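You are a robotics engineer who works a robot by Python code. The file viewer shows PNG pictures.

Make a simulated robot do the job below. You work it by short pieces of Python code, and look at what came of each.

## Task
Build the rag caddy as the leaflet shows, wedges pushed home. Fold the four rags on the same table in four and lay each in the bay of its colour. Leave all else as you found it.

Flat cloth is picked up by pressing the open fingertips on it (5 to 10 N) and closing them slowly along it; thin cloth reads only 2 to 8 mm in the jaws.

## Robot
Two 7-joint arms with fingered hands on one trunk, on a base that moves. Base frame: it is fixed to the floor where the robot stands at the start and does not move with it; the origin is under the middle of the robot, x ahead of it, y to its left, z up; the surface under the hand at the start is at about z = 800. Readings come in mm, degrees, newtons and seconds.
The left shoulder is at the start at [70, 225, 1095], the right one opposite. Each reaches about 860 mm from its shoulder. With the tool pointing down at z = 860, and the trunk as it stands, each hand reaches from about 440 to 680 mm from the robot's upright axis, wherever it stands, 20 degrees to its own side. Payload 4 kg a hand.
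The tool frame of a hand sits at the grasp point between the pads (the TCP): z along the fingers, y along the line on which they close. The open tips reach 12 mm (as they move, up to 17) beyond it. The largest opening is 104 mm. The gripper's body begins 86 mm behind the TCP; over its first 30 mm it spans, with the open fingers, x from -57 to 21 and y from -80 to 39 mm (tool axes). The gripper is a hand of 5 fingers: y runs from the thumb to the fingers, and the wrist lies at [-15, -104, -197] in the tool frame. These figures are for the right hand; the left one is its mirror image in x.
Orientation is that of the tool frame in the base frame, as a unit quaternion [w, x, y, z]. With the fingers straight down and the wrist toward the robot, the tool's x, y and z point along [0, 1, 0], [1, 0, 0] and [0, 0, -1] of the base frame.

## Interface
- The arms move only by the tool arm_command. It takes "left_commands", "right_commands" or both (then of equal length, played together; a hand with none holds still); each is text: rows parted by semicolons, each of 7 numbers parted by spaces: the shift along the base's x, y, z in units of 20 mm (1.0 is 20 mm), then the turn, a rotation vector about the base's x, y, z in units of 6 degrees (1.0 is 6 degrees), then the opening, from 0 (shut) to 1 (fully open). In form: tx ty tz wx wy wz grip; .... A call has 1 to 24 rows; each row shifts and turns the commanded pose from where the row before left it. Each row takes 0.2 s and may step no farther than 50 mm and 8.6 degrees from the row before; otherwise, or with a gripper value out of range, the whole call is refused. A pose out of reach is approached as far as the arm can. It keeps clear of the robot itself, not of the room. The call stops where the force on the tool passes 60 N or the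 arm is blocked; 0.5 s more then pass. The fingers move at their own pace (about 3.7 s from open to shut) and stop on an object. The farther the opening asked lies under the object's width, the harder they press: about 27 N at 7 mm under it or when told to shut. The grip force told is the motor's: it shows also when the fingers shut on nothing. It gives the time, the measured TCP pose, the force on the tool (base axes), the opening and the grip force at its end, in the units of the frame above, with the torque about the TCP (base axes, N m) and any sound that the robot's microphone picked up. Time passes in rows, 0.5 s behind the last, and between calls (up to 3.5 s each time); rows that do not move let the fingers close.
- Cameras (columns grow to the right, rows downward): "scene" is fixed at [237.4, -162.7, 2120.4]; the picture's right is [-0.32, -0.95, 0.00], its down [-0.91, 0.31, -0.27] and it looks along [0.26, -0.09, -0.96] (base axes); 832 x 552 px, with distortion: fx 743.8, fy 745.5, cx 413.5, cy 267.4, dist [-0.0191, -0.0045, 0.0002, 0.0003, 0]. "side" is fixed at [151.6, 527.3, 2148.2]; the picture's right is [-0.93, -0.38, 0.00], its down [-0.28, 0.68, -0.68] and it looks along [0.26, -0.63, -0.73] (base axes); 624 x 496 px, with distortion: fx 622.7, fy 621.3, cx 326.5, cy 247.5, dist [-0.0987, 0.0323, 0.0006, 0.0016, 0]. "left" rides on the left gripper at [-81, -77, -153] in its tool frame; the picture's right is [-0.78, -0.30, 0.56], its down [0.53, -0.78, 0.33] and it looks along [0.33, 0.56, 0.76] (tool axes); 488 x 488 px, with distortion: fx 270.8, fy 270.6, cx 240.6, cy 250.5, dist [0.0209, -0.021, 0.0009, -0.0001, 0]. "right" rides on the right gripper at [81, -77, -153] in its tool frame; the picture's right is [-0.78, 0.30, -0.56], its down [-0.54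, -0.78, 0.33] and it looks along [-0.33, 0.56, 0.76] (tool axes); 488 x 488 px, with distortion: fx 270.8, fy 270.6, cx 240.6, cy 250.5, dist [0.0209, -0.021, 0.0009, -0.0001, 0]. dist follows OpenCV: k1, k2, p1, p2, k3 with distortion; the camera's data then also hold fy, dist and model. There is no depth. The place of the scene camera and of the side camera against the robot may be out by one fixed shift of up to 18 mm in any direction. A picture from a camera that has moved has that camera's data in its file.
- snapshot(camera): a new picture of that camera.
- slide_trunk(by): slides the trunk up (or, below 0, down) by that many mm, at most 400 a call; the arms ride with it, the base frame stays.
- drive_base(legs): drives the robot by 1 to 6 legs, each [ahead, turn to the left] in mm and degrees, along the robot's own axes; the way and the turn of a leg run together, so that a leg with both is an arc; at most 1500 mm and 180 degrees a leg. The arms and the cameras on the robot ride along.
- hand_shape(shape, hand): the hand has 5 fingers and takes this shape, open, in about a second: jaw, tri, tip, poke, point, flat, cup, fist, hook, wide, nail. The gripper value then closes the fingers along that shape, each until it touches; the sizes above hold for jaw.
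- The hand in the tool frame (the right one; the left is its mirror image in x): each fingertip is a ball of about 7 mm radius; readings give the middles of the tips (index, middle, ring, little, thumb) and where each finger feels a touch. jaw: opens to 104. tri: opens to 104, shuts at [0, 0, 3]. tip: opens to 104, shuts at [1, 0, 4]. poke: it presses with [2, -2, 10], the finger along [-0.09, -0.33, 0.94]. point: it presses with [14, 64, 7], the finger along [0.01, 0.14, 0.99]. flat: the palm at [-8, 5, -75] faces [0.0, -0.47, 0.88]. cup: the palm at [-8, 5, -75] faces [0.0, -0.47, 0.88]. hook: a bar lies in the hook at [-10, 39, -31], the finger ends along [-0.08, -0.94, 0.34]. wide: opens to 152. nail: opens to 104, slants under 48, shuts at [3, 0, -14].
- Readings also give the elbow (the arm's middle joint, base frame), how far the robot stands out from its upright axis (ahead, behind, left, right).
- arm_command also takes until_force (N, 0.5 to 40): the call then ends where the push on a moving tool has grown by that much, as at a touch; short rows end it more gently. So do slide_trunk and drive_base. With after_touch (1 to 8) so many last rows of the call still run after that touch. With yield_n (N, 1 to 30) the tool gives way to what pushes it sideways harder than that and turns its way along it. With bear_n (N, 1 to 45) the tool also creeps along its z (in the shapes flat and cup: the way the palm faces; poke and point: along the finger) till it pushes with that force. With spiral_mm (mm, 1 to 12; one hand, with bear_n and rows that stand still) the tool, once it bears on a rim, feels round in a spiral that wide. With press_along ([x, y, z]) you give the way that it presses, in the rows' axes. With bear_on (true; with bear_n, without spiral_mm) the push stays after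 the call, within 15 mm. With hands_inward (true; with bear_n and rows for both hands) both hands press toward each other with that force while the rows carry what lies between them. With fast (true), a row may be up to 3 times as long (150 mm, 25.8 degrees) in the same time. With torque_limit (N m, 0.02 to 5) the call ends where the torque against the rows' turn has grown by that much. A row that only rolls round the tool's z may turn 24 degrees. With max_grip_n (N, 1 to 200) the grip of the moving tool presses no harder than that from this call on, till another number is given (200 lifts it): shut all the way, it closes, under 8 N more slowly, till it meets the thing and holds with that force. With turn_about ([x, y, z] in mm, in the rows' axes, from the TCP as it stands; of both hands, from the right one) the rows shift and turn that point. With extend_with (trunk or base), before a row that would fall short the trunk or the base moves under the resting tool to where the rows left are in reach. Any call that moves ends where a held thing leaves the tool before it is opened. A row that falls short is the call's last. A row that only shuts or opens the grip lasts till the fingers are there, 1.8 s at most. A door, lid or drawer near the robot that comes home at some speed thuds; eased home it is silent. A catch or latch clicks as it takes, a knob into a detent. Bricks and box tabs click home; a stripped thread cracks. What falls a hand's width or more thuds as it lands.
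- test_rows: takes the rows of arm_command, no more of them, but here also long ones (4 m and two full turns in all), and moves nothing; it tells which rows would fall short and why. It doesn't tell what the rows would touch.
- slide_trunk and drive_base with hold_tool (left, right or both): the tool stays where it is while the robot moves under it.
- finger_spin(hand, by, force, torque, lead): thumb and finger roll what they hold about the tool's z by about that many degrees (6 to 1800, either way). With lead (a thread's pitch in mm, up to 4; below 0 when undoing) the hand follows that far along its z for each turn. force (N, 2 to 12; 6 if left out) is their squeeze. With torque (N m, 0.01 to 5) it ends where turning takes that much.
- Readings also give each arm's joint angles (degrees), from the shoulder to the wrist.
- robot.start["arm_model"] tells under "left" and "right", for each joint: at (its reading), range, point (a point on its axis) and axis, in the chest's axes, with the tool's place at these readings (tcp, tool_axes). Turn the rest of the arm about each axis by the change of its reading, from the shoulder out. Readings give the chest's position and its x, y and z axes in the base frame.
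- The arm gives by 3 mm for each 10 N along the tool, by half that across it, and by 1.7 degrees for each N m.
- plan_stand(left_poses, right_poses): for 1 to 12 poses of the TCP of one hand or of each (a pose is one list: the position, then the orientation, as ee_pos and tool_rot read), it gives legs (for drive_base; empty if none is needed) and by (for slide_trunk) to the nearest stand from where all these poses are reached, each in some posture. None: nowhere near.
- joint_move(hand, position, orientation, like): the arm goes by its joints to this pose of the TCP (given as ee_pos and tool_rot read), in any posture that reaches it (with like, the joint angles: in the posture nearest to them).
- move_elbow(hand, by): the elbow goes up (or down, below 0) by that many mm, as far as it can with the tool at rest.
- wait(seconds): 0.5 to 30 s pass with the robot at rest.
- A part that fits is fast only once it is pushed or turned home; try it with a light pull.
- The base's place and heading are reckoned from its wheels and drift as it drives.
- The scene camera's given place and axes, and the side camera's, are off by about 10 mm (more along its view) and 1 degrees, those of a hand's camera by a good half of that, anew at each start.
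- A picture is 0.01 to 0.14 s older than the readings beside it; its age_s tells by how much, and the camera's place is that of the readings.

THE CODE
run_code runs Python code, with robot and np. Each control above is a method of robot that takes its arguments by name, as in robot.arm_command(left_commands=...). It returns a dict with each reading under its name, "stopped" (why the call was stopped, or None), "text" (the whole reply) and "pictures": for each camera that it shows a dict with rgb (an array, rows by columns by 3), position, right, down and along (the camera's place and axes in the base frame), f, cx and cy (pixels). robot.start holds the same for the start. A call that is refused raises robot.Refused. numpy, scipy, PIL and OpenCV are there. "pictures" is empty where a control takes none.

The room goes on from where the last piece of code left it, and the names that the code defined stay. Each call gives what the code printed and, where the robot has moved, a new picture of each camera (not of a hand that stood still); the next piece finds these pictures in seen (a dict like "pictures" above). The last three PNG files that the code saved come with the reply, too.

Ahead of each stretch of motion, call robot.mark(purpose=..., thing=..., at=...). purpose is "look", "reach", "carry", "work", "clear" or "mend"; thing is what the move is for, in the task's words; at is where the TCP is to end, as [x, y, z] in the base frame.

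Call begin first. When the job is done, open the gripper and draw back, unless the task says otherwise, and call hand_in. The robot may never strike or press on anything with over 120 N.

Request:
begin()

```text
The code runs in /workdir/runs/start0.
time: 0.0
left_ee_pos: [609.6, -71.9, 1136.4]
left_tool_rot: [-0.001, 0.706, 0.708, 0.0]
left_force: [0.0, 0.0, 0.0]
left_moment: [0.0, 0.0, 0.0]
left_width: 103.7
left_finger_force: 0.0
left_shape: jaw
left_fingertips: [[-6.1, 58.3, 3.1], [10.3, 60.2, 3.3], [28.0, 60.4, -0.5], [43.2, 57.0, -19.5], [0.2, -58.4, 1.9]]
left_joint angles: [108.1, -1.7, -71.0, 61.4, 63.9, -97.2, 58.3]
left_elbow: [381.0, 196.0, 1203.0]
right_ee_pos: [363.5, -495.2, 1048.8]
right_tool_rot: [-0.001, 0.707, 0.707, 0.001]
right_force: [0.0, 0.0, 0.0]
right_moment: [0.0, 0.0, 0.0]
right_width: 103.7
right_finger_force: 0.0
right_shape: jaw
right_fingertips: [[5.6, 58.0, 2.9], [-10.9, 58.8, 3.9], [-27.7, 58.4, 0.2], [-43.0, 56.8, -18.4], [0.2, -59.1, 2.6]]
right_joint angles: [-29.1, 74.0, 72.7, 115.9, 86.8, -97.9, 10.7]
right_elbow: [40.0, -548.0, 1029.0]
trunk travel left (down, up): [-590.0, 350.0]
robot x, y, heading: [-2.8, 1.0, 0.2]
stands out: [690.0, 270.0, 310.0, 610.0]
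chest position: [0.2, -0.3, 1094.9]
chest axes: [[1.0, 0.0001, -0.0001], [-0.0001, 1.0, 0.0002], [0.0001, -0.0002, 1.0]]
at 0 s; pictures: scene, right, left, side
```

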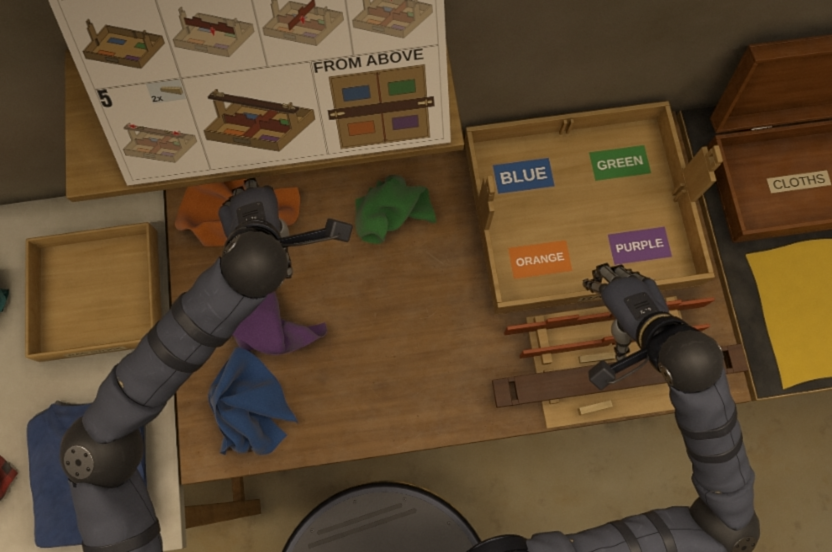

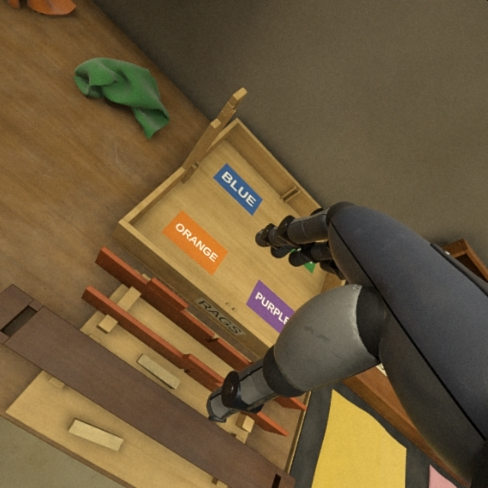

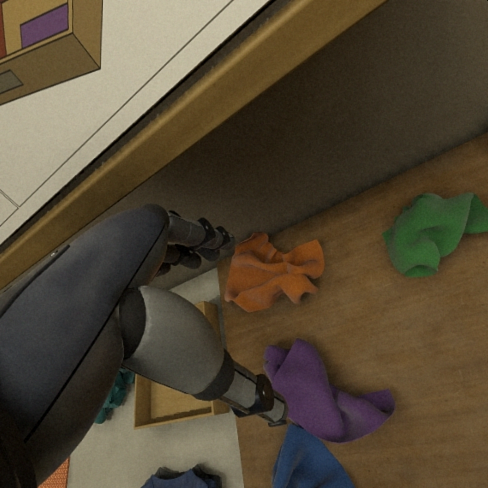

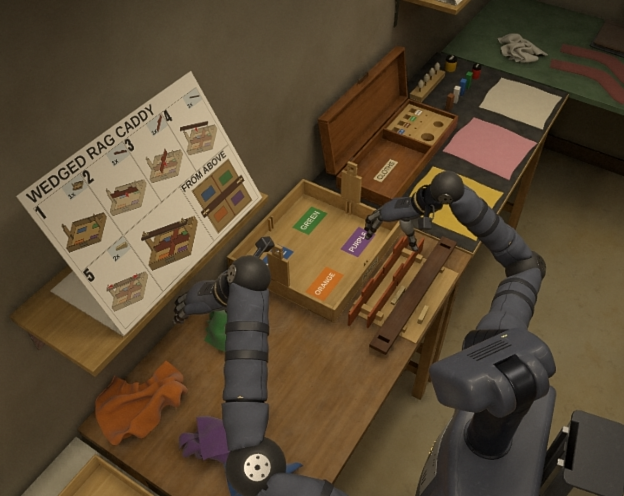

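```python
from PIL import Image
import cv2, os
print(robot.start.keys())
P=robot.start['pictures']
for k,v in P.items():
    print(k,{a:(b if a!='rgb' else b.shape) for a,b in v.items()})
def crop(img,box,s,name):
    im=Image.fromarray(img).crop(box); im=im.resize((int(im.width*s),int(im.height*s)),Image.LANCZOS); im.save(name)
crop(P['scene']['rgb'],(40,0,470,200),3.5,'a.png')
crop(P['side']['rgb'],(0,60,290,350),4.5,'b.png')
crop(P['scene']['rgb'],(450,80,780,440),3.5,'c.png')
print(robot.start['arm_model'])
```

```text
dict_keys(['stopped', 'text', 'time', 'left_ee_pos', 'left_tool_rot', 'left_force', 'left_moment', 'left_width', 'left_finger_force', 'left_shape', 'left_fingertips', 'left_joint angles', 'left_elbow', 'right_ee_pos', 'right_tool_rot', 'right_force', 'right_moment', 'right_width', 'right_finger_force', 'right_shape', 'right_fingertips', 'right_joint angles', 'right_elbow', 'trunk travel left (down, up)', 'robot x, y, heading', 'stands out', 'chest position', 'chest axes', 'pictures', 'arm_model'])
scene {'position': array([ 237.4, -162.7, 2120.4]), 'right': array([-0.3179, -0.9481,  0.    ]), 'down': array([-0.9131,  0.3061, -0.2695]), 'along': array([ 0.2555, -0.0857, -0.963 ]), 'f': 743.8, 'cx': 413.5, 'cy': 267.4, 'fy': 745.5, 'dist': array([-0.0191, -0.0045,  0.0002,  0.0003,  0.    ]), 'model': 'radial', 'age_s': 0.038, 'rgb': (552, 832, 3)}
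right {'position': array([ 286.1, -414.2, 1201.4]), 'right': array([ 0.2961, -0.7767,  0.5559]), 'down': array([-0.7765, -0.5347, -0.3334]), 'along': array([ 0.5563, -0.3329, -0.7614]), 'f': 270.8, 'cx': 240.6, 'cy': 250.5, 'fy': 270.6, 'dist': array([ 0.0209, -0.021 ,  0.0009, -0.0001,  0.    ]), 'model': 'radial', 'age_s': 0.041, 'rgb': (488, 488, 3)}
left {'position': array([ 534. , -154.8, 1289.6]), 'right': array([-0.2962, -0.776 , -0.5569]), 'down': array([-0.778 ,  0.5342, -0.3306]), 'along': array([ 0.554 ,  0.3354, -0.762 ]), 'f': 270.8, 'cx': 240.6, 'cy': 250.5, 'fy': 270.6, 'dist': array([ 0.0209, -0.021 ,  0.0009, -0.0001,  0.    ]), 'model': 'radial', 'age_s': 0.028, 'rgb': (488, 488, 3)}
side {'position': array([ 151.6,  527.3, 2148.2]), 'right': array([-0.925 , -0.3799,  0.    ]), 'down': array([-0.2779,  0.6767, -0.6818]), 'along': array([ 0.259 , -0.6307, -0.7315]), 'f': 622.7, 'cx': 326.5, 'cy': 247.5, 'fy': 621.3, 'dist': array([-0.0987,  0.0323,  0.0006,  0.0016,  0.    ]), 'model': 'radial', 'age_s': 0.02, 'rgb': (496, 624, 3)}
{'left': {'at': [108.1, -1.72, -71.01, 61.37, 63.94, -97.17, 58.29], 'range': [[-66.0, 170.0], [-23.0, 147.0], [-147.0, 147.0], [2.0, 144.0], [-164.0, 164.0], [-115.0, 115.0], [-172.0, 172.0]], 'point': [[69.8, 155.3, 0.0], [69.8, 225.3, 0.0], [163.9, 222.3, 30.8], [380.8, 196.5, 108.6], [432.7, 121.3, 152.1], [504.9, -56.6, 239.1], [538.0, -56.5, 195.2]], 'axis': [[0.0, -1.0, 0.0002], [-0.3109, 0.0002, 0.9505], [-0.95, 0.0299, -0.3107], [0.2847, -0.3255, -0.9017], [-0.3427, 0.8439, -0.4128], [-0.6792, -0.5262, -0.5116], [-0.6011, -0.0011, 0.7992]], 'slides': [False, False, False, False, False, False, False], 'tcp': [609.2, -71.4, 41.8], 'tool_axes': [[-0.0012, 1.0, 0.0004], [1.0, 0.0012, -0.0009], [-0.0009, 0.0004, -1.0]]}, 'right':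 {'at': [-29.11, 74.04, 72.74, 115.89, 86.79, -97.93, 10.7], 'range': [[-66.0, 170.0], [-23.0, 147.0], [-147.0, 147.0], [2.0, 144.0], [-164.0, 164.0], [-115.0, 115.0], [-172.0, 172.0]], 'point': [[69.8, -154.7, 0.1], [69.8, -224.7, 0.1], [56.6, -319.9, -23.6], [39.8, -547.3, -65.9], [112.4, -548.7, 4.6], [258.5, -510.0, 151.5], [291.7, -509.9, 107.6]], 'axis': [[0.0, -1.0, 0.0002], [-0.8738, 0.0001, 0.4863], [-0.1337, -0.9615, -0.2401], [-0.6957, -0.0815, 0.7137], [0.6934, 0.1836, 0.6968], [0.1486, -0.9826, 0.1111], [0.6027, 0.0009, -0.7979]], 'slides': [False, False, False, False, False, False, False], 'tcp': [363.2, -494.8, -45.6], 'tool_axes': [[-0.0004, 1.0, 0.0008], [1.0, 0.0004, 0.0012], [0.0012, 0.0008, -1.0]]}}
at 0 s; pictures: a.png, b.png, c.png
```

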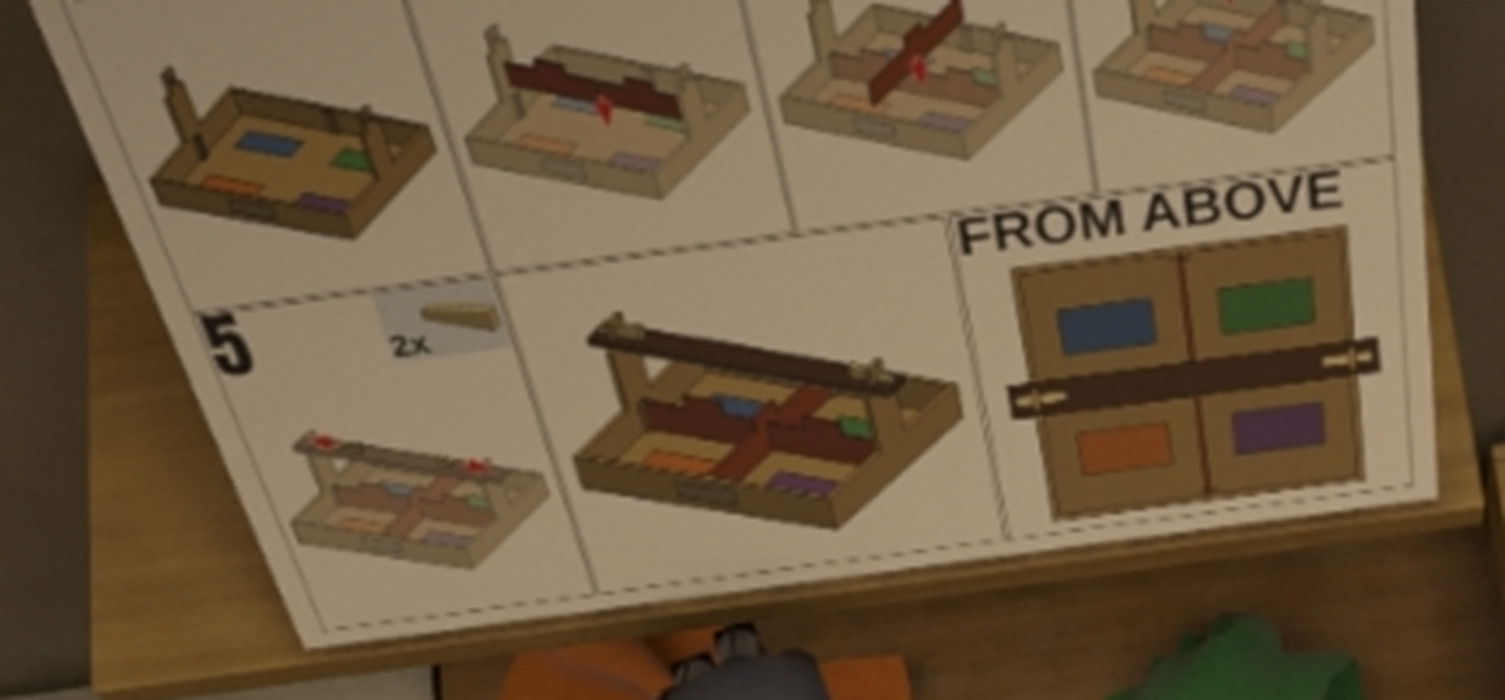

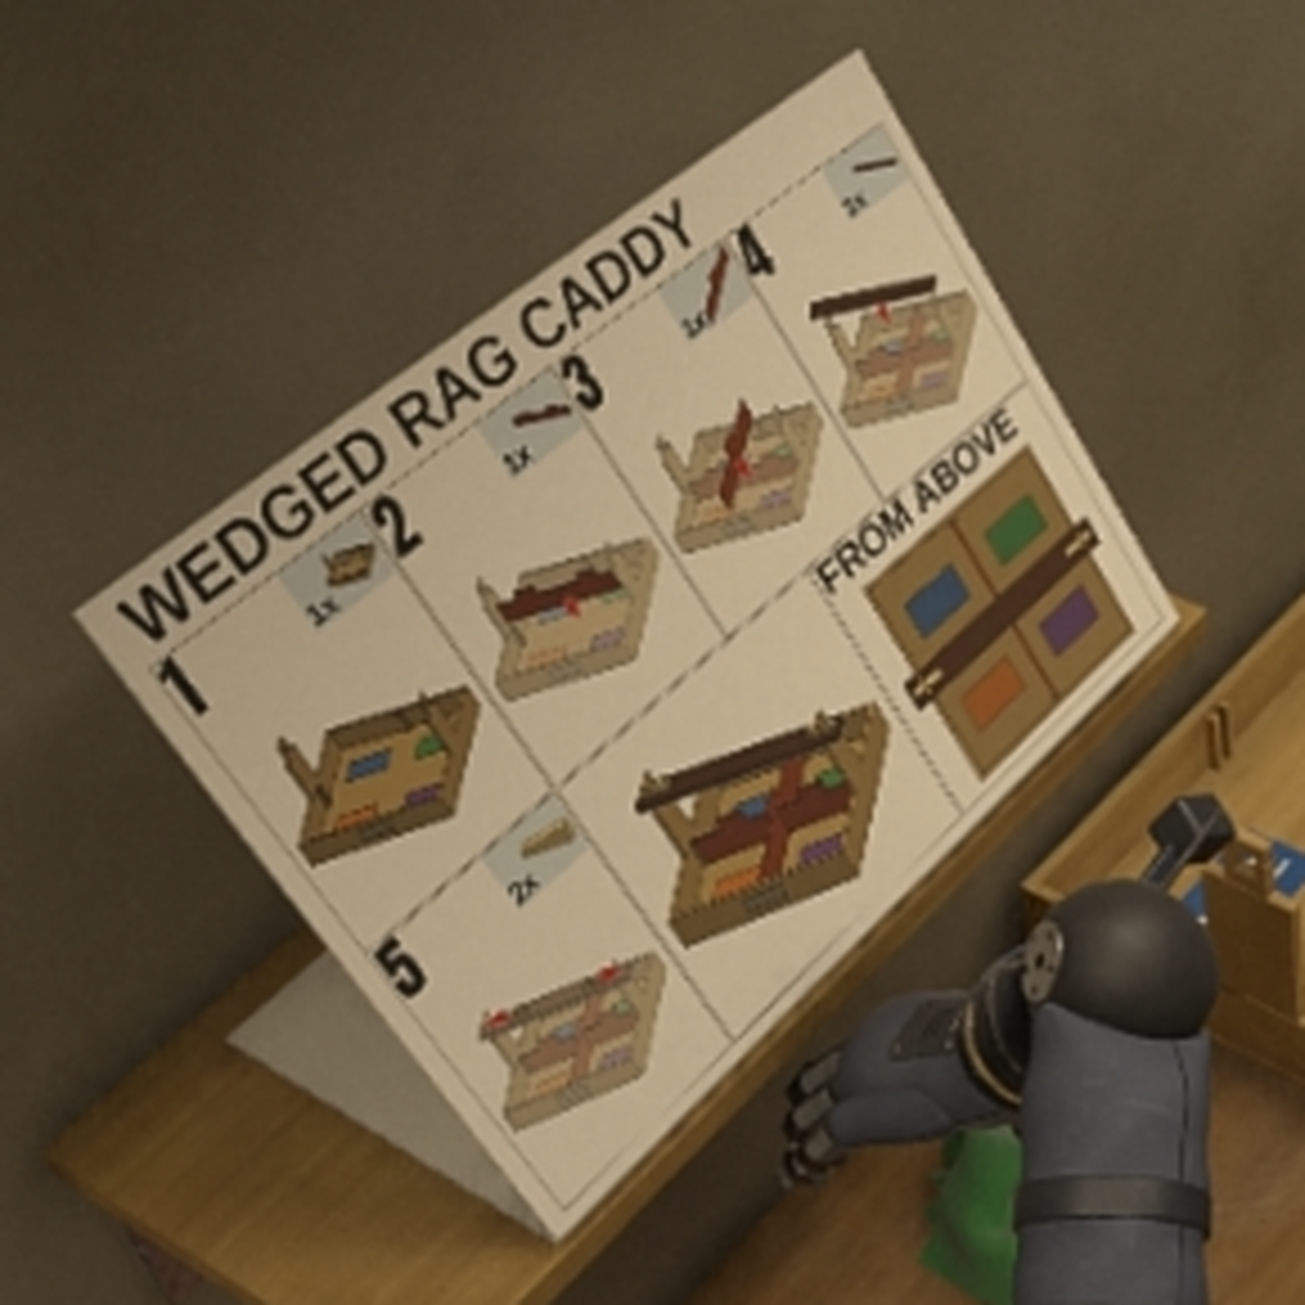

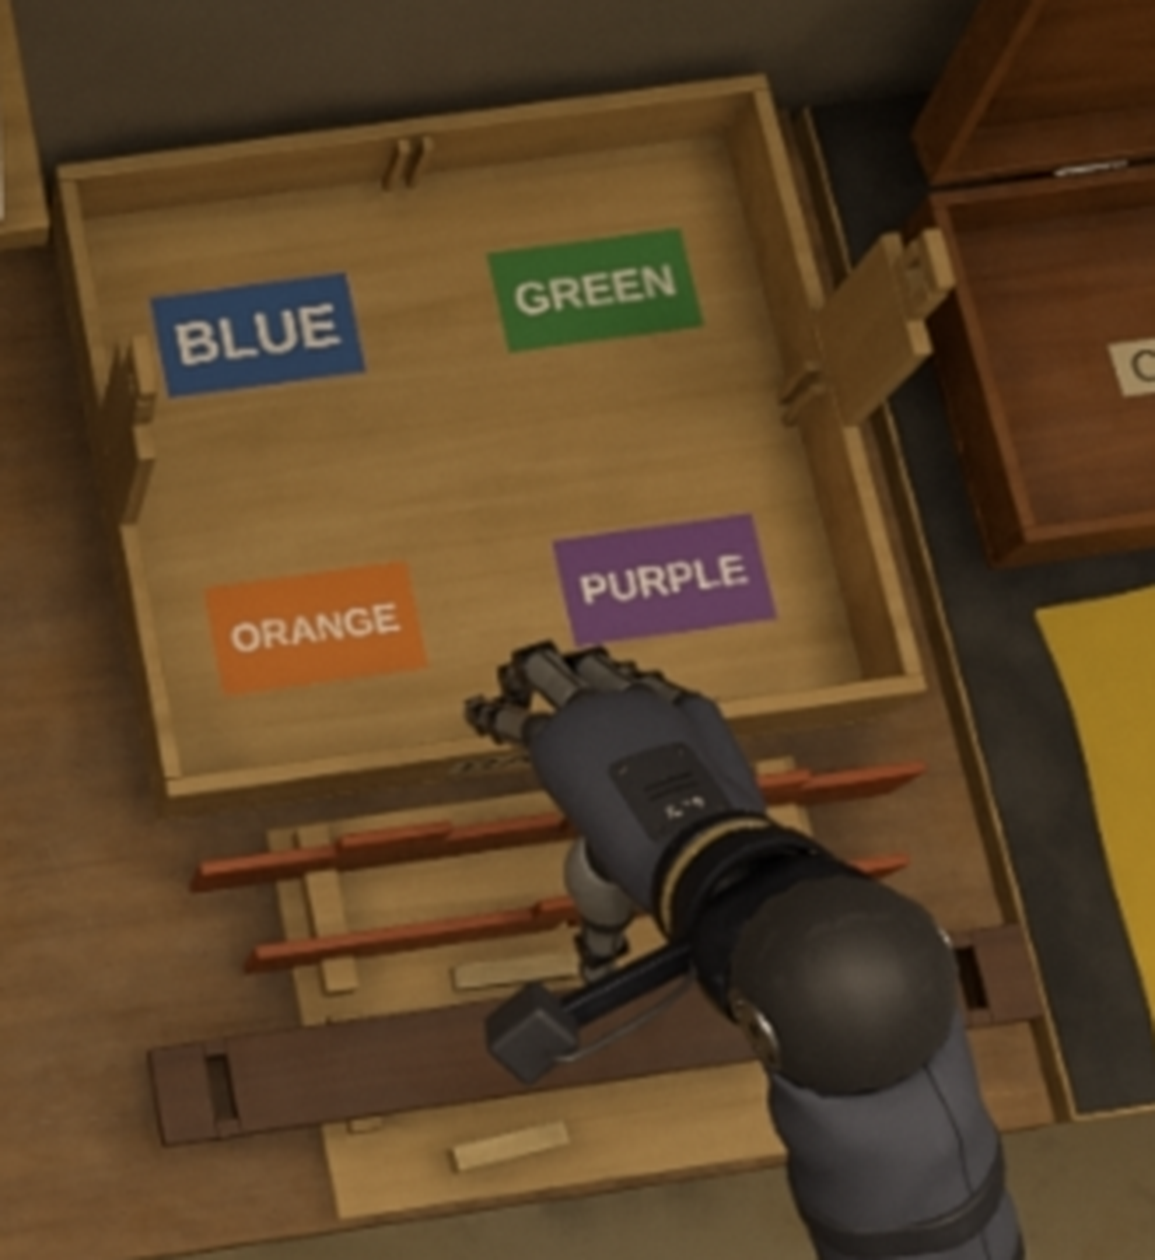

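```python
def snap(cam,n=1):
    ps=[robot.snapshot(camera=cam) for i in range(n)]
    p=dict(ps[-1]['pictures'][cam])
    p['rgb']=np.clip(np.mean([q['pictures'][cam]['rgb'].astype(float) for q in ps],0)+0.5,0,255).astype(np.uint8)
    return p
def K(p): return np.array([[p['f'],0,p['cx']],[0,p['fy'],p['cy']],[0,0,1.]])
def Rm(p):
    R=np.array([p['right'],p['down'],p['along']],float)
    u,s,vt=np.linalg.svd(R); return u@vt
def ray(p,uv):
    uv=np.array(uv,float).reshape(-1,1,2)
    n=cv2.undistortPoints(uv,K(p),np.array(p['dist'])).reshape(-1,2)
    d=np.c_[n,np.ones(len(n))]@Rm(p)
    return d/np.linalg.norm(d,axis=1,keepdims=True)
def onz(p,uv,z):
    d=ray(p,uv); o=np.array(p['position']); t=(z-o[2])/d[:,2]
    r=o+d*t[:,None]
    return r[0] if len(r)==1 else r
def proj(p,X):
    X=np.array(X,float).reshape(-1,3); c=(X-np.array(p['position']))@Rm(p).T
    uv,_=cv2.projectPoints(c,np.zeros(3),np.zeros(3),K(p),np.array(p['dist']))
    return uv.reshape(-1,2)
def tri(obs):
    A=np.zeros((3,3));b=np.zeros(3)
    L=[]
    for p,uv in obs:
        d=ray(p,uv)[0];o=np.array(p['position']);M=np.eye(3)-np.outer(d,d);A+=M;b+=M@o;L.append((M,o))
    X=np.linalg.solve(A,b)
    return X,[round(float(np.linalg.norm(M@(X-o))),1) for M,o in L]
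S0={c:snap(c,8) for c in ['scene','side','left','right']}
print(robot.snapshot(camera='scene')['text'][:300])
src=np.float32([(16,196),(191,70),(262,197),(123,336)])
W,H=1500,1050
M=cv2.getPerspectiveTransform(src,np.float32([(0,0),(W,0),(W,H),(0,H)]))
Image.fromarray(cv2.warpPerspective(S0['side']['rgb'],M,(W,H),flags=cv2.INTER_LANCZOS4)).save('a.png')
crop(S0['scene']['rgb'],(90,50,450,195),4.5,'b.png')
crop(S0['right']['rgb'],(0,60,340,488),3.2,'c.png')
```

```text
taken
at 0 s; pictures: a.png, b.png, c.png
```

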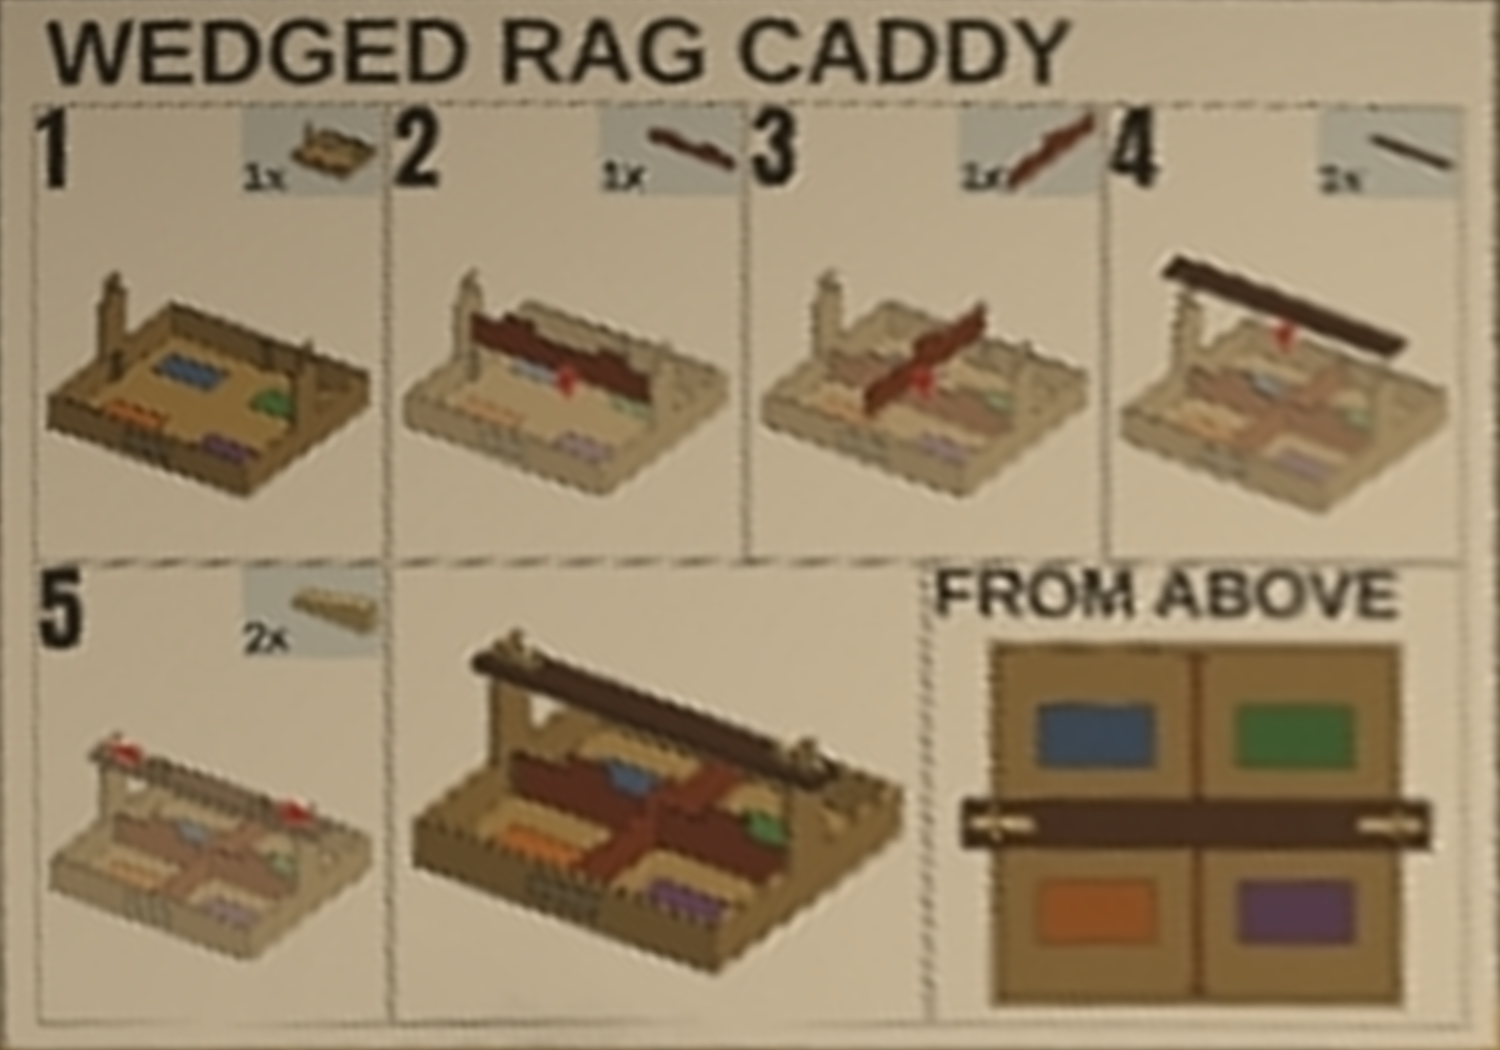

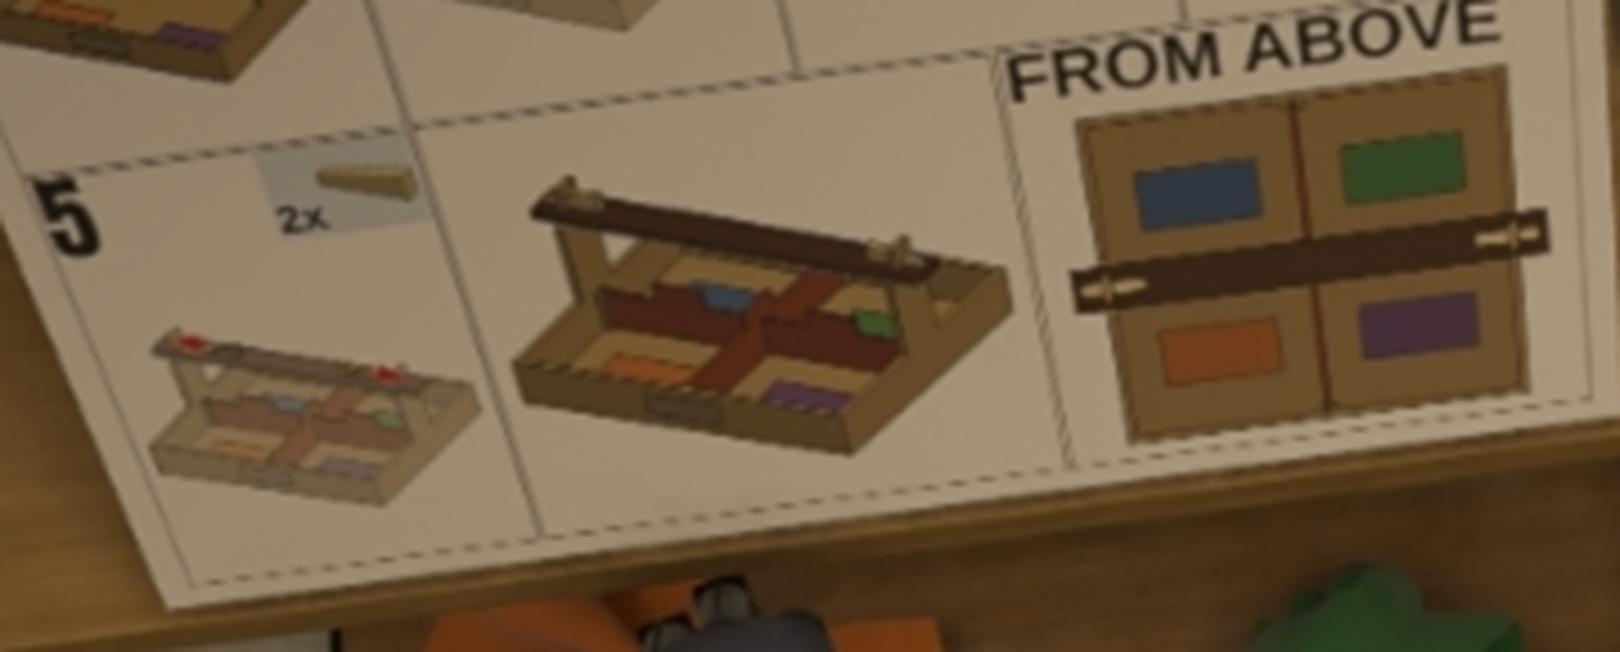

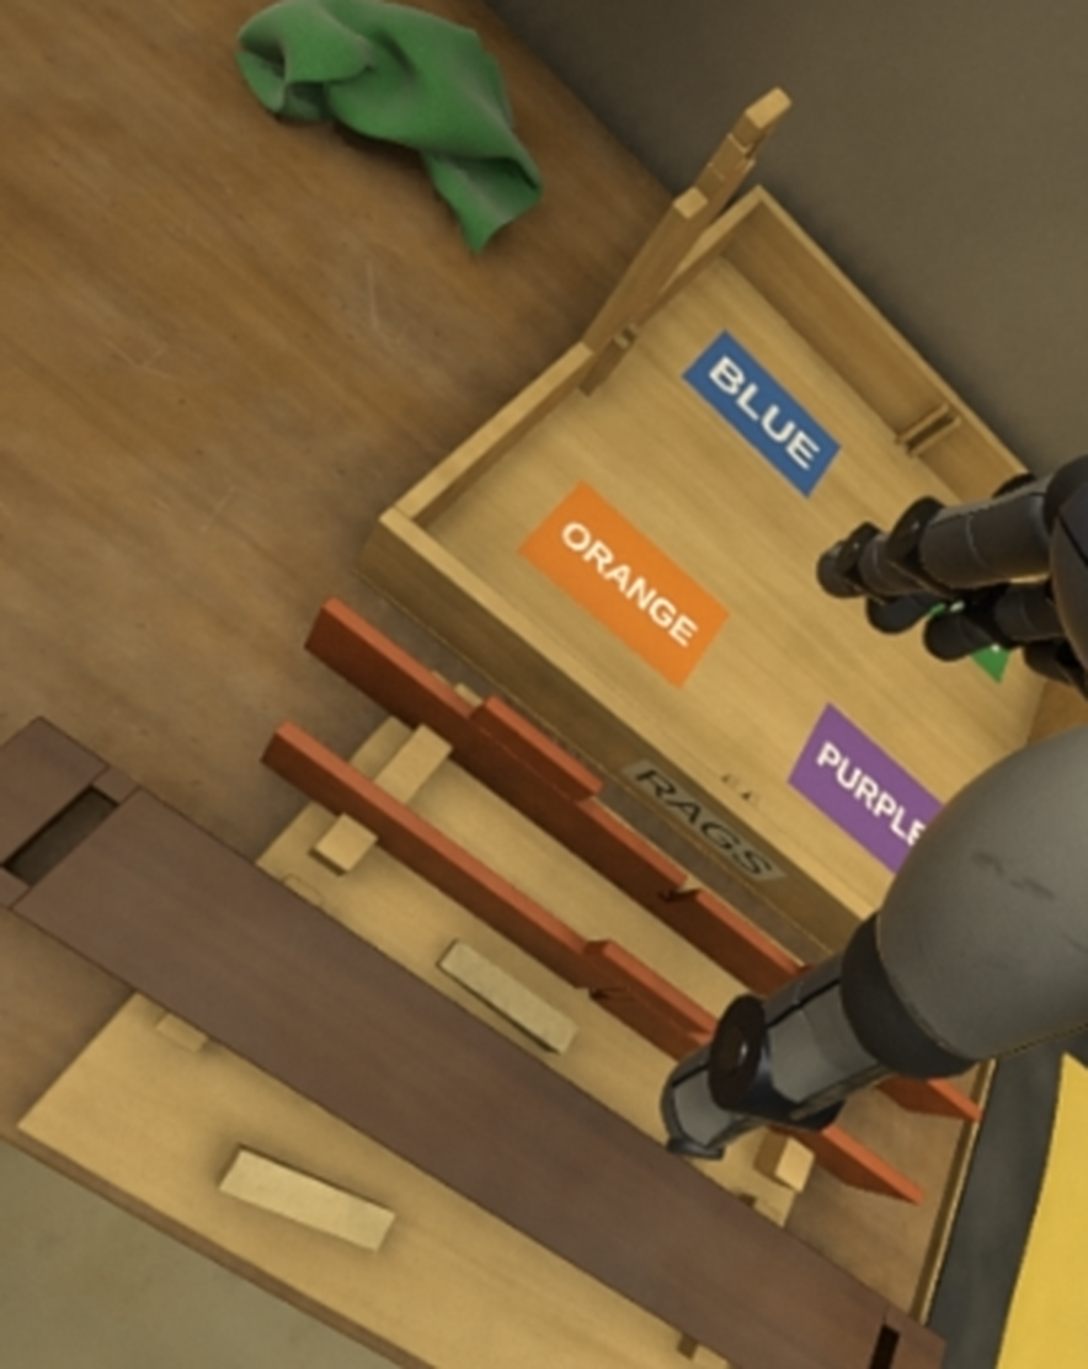

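```python
np.set_printoptions(precision=1,suppress=True,linewidth=160)
from PIL import ImageDraw
def gcrop(img,box,s,name,step=10,pts=None):
    im=Image.fromarray(img).crop(box); im=im.resize((int(im.width*s),int(im.height*s)),Image.BICUBIC)
    d=ImageDraw.Draw(im,'RGBA')
    if step:
      for u in range((box[0]//step+1)*step,box[2],step):
        x=(u-box[0]+0.5)*s; d.line([(x,0),(x,im.height)],fill=(0,255,255,50)); d.text((x+2,2),str(u),fill=(255,255,0,255))
      for v in range((box[1]//step+1)*step,box[3],step):
        y=(v-box[1]+0.5)*s; d.line([(0,y),(im.width,y)],fill=(0,255,255,50)); d.text((2,y+2),str(v),fill=(255,255,0,255))
    if pts is not None:
        for u,v in pts:
            x=(u-box[0]+0.5)*s;y=(v-box[1]+0.5)*s; d.ellipse([x-3,y-3,x+3,y+3],outline=(255,0,255,255))
    im.save(name); return im
def ortho(p,z,xr,yr,s,name=None,grid=50):
    # top view: up = +x, left = +y
    xs=np.arange(xr[1],xr[0],-1/s); ys=np.arange(yr[1],yr[0],-1/s)
    Y,X=np.meshgrid(ys,xs)
    c=(np.stack([X,Y,np.full_like(X,z)],-1)-np.array(p['position']))@Rm(p).T
    a=c[...,0]/c[...,2];b=c[...,1]/c[...,2];r2=a*a+b*b;k1,k2,p1,p2,k3=p['dist']
    f=1+k1*r2+k2*r2*r2
    u=(a*f+2*p1*a*b+p2*(r2+2*a*a))*p['f']+p['cx'];v=(b*f+p1*(r2+2*b*b)+2*p2*a*b)*p['fy']+p['cy']
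    bad=(c[...,2]<=0)|(r2>2.2);u[bad]=-10
    o=cv2.remap(p['rgb'],u.astype(np.float32),v.astype(np.float32),cv2.INTER_CUBIC)
    im=Image.fromarray(o);d=ImageDraw.Draw(im,'RGBA')
    if grid:
        for x in range(int(np.ceil(xr[0]/grid))*grid,int(xr[1]),grid):
            v=(xr[1]-x)*s;d.line([(0,v),(im.width,v)],fill=(0,255,255,60));d.text((2,v+1),str(x),fill=(255,255,0,255))
        for y in range(int(np.ceil(yr[0]/grid))*grid,int(yr[1]),grid):
            u=(yr[1]-y)*s;d.line([(u,0),(u,im.height)],fill=(0,255,255,60));d.text((u+2,2),str(y),fill=(255,255,0,255))
    if name: im.save(name)
    return im
ortho(S0['scene'],800,(50,1000),(-900,400),1.2,'a.png')
gcrop(S0['side']['rgb'],(220,150,470,370),6,'b.png')
gcrop(S0['right']['rgb'],(0,70,330,488),3.5,'c.png',step=20);
```

```text
at 0 s; pictures: a.png, b.png, c.png
```

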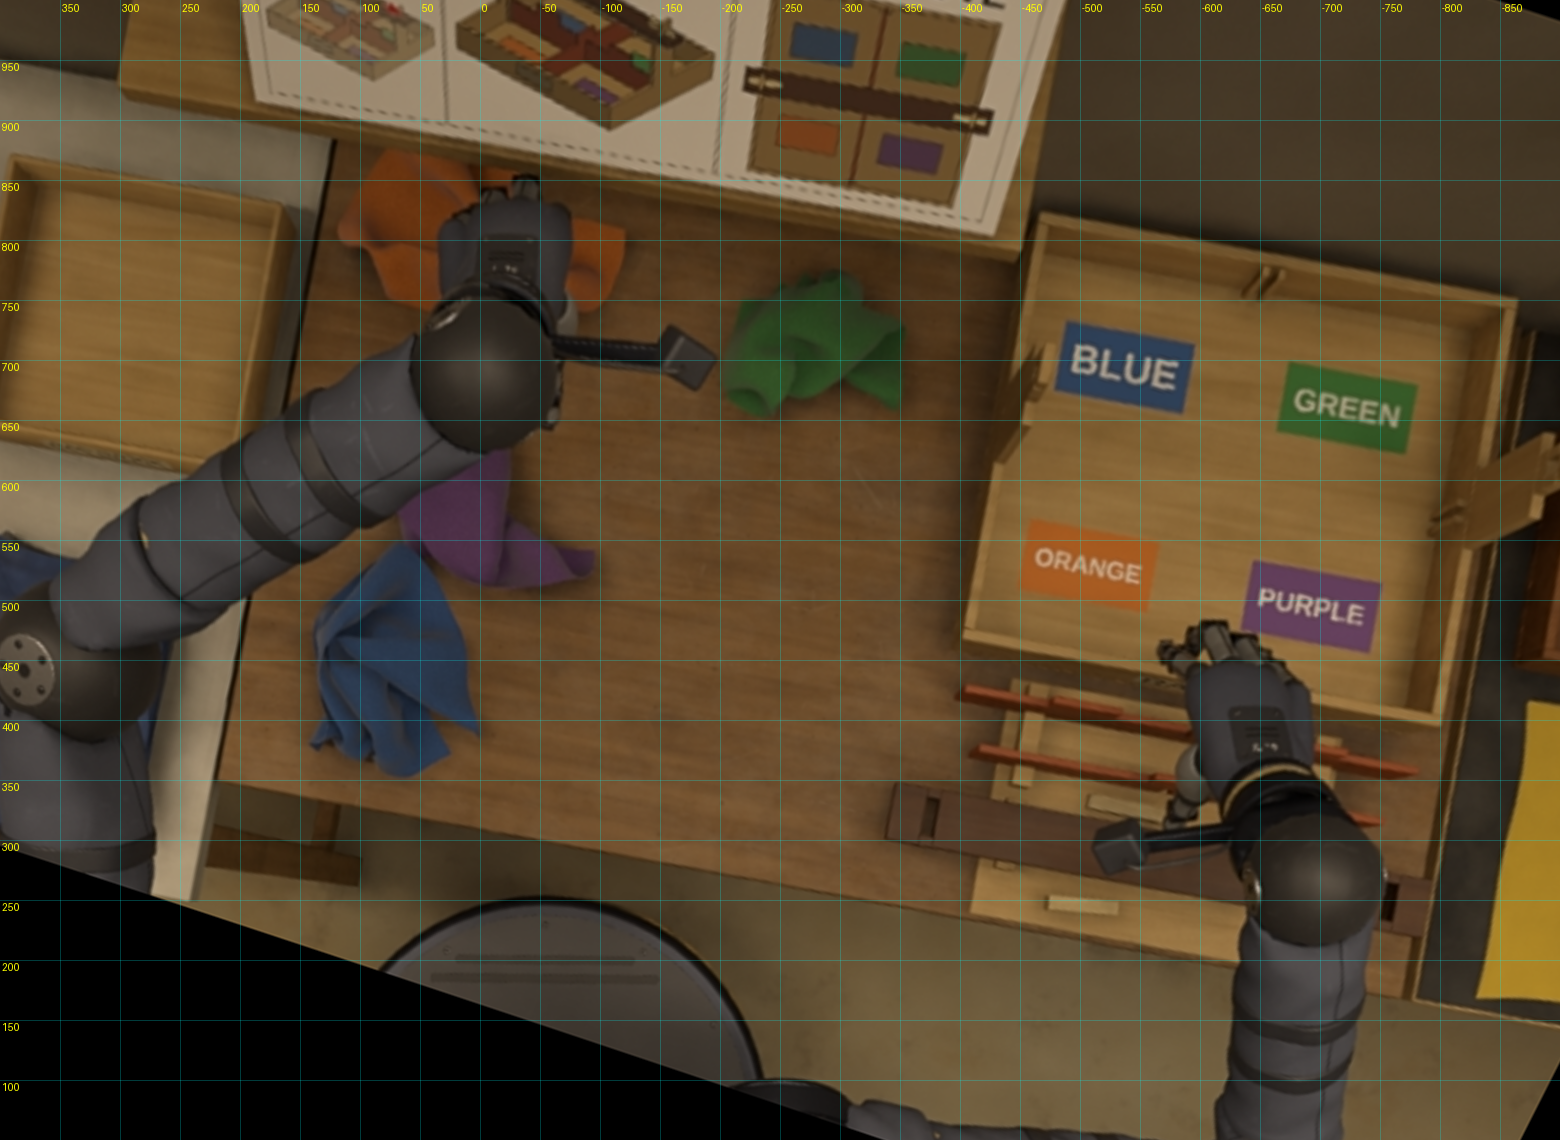

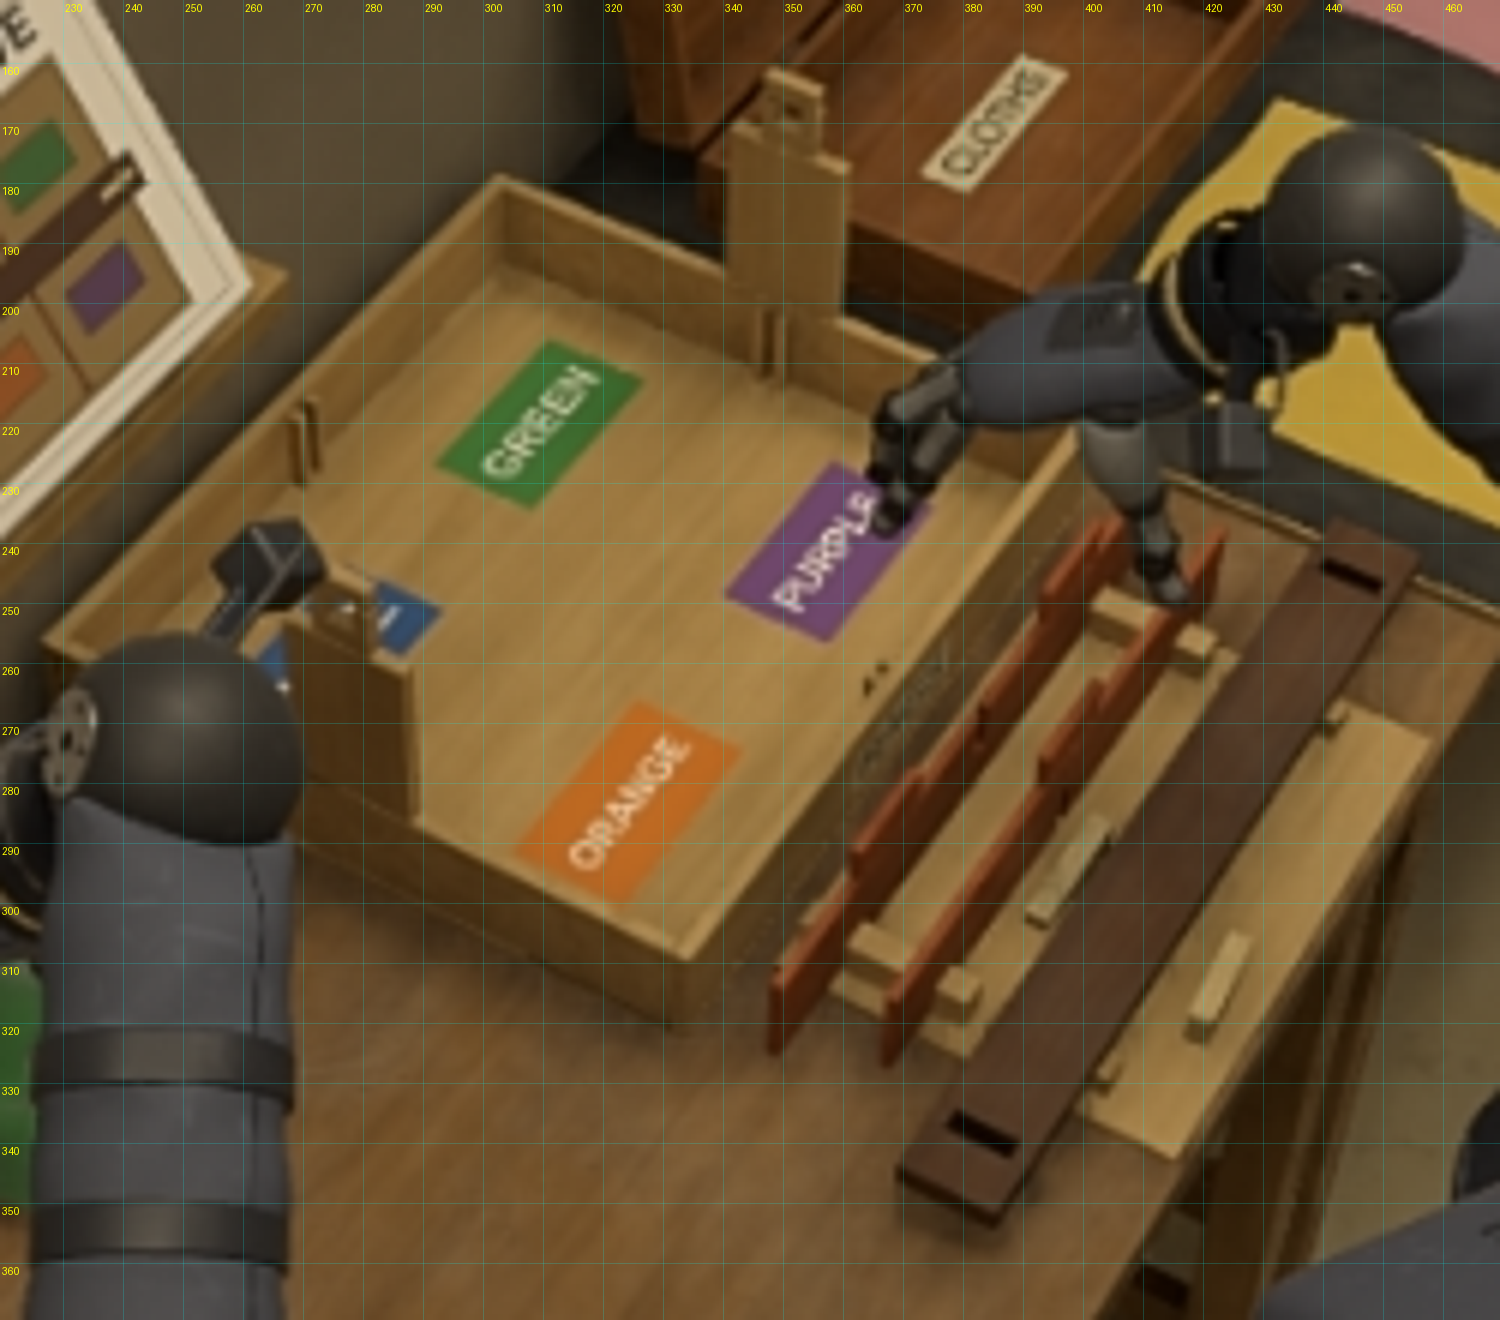

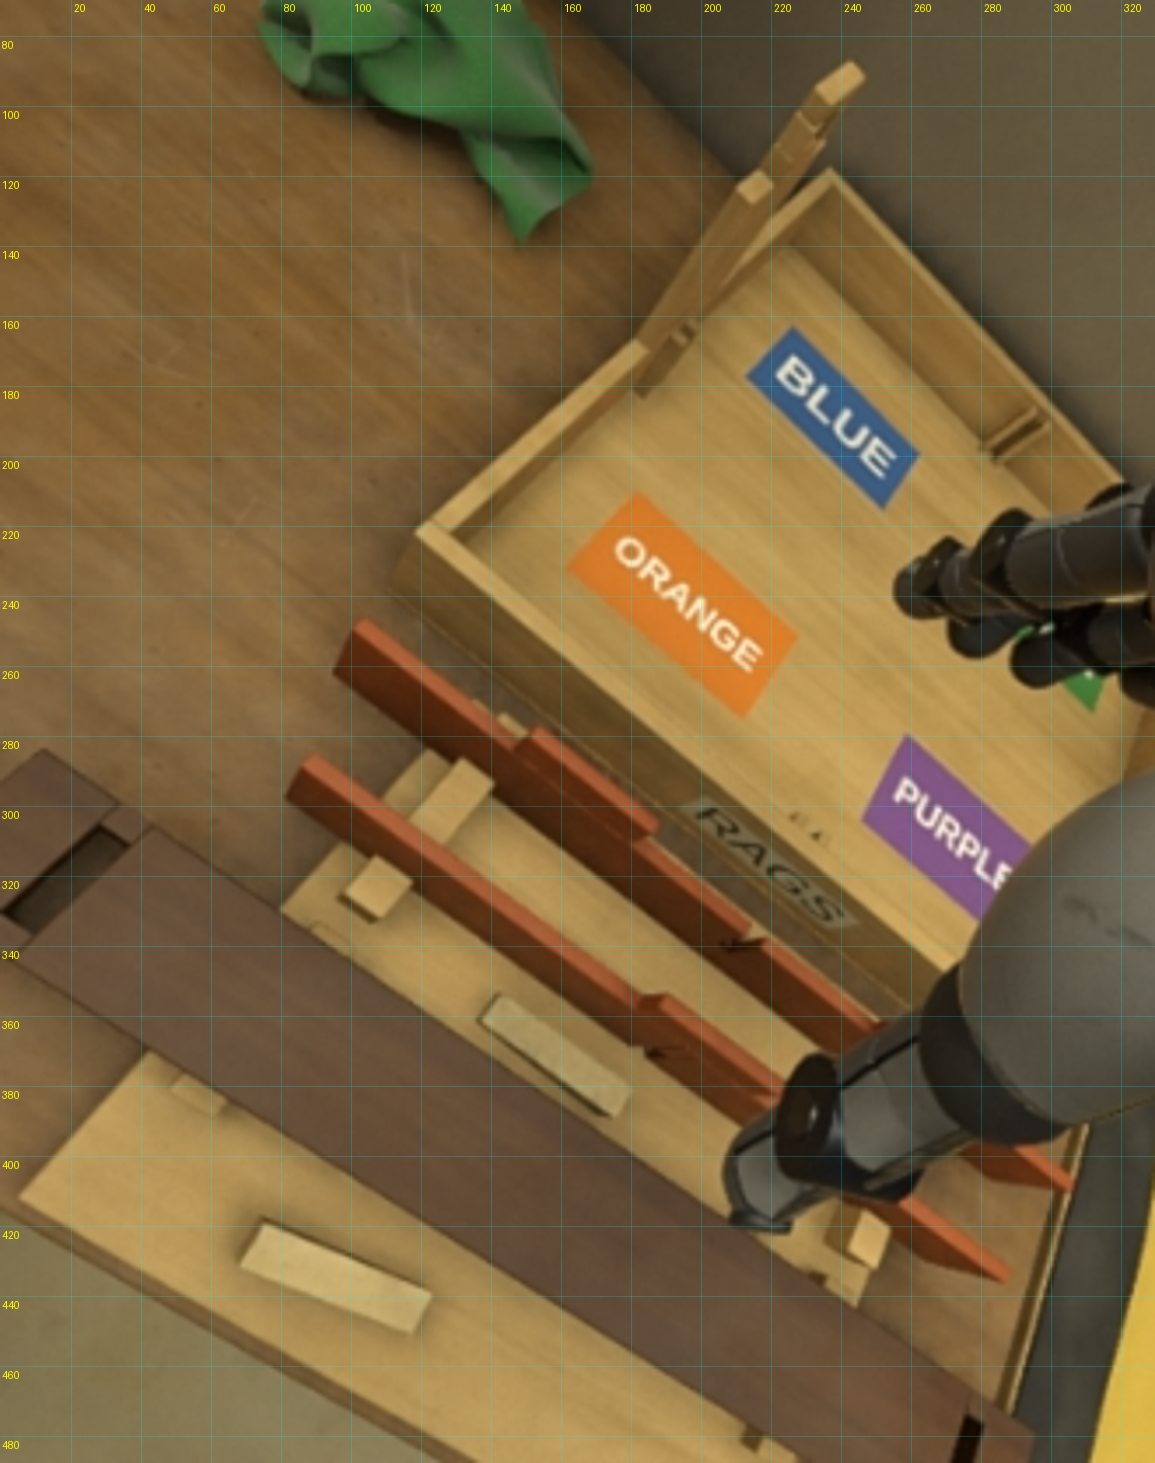

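```python
gcrop(S0['scene']['rgb'],(455,90,735,320),5.5,'a.png')
gcrop(S0['scene']['rgb'],(480,280,770,440),5.5,'b.png')
gcrop(S0['left']['rgb'],(200,120,488,488),4,'c.png',step=20);
```

```text
at 0 s; pictures: a.png, b.png, c.png
```

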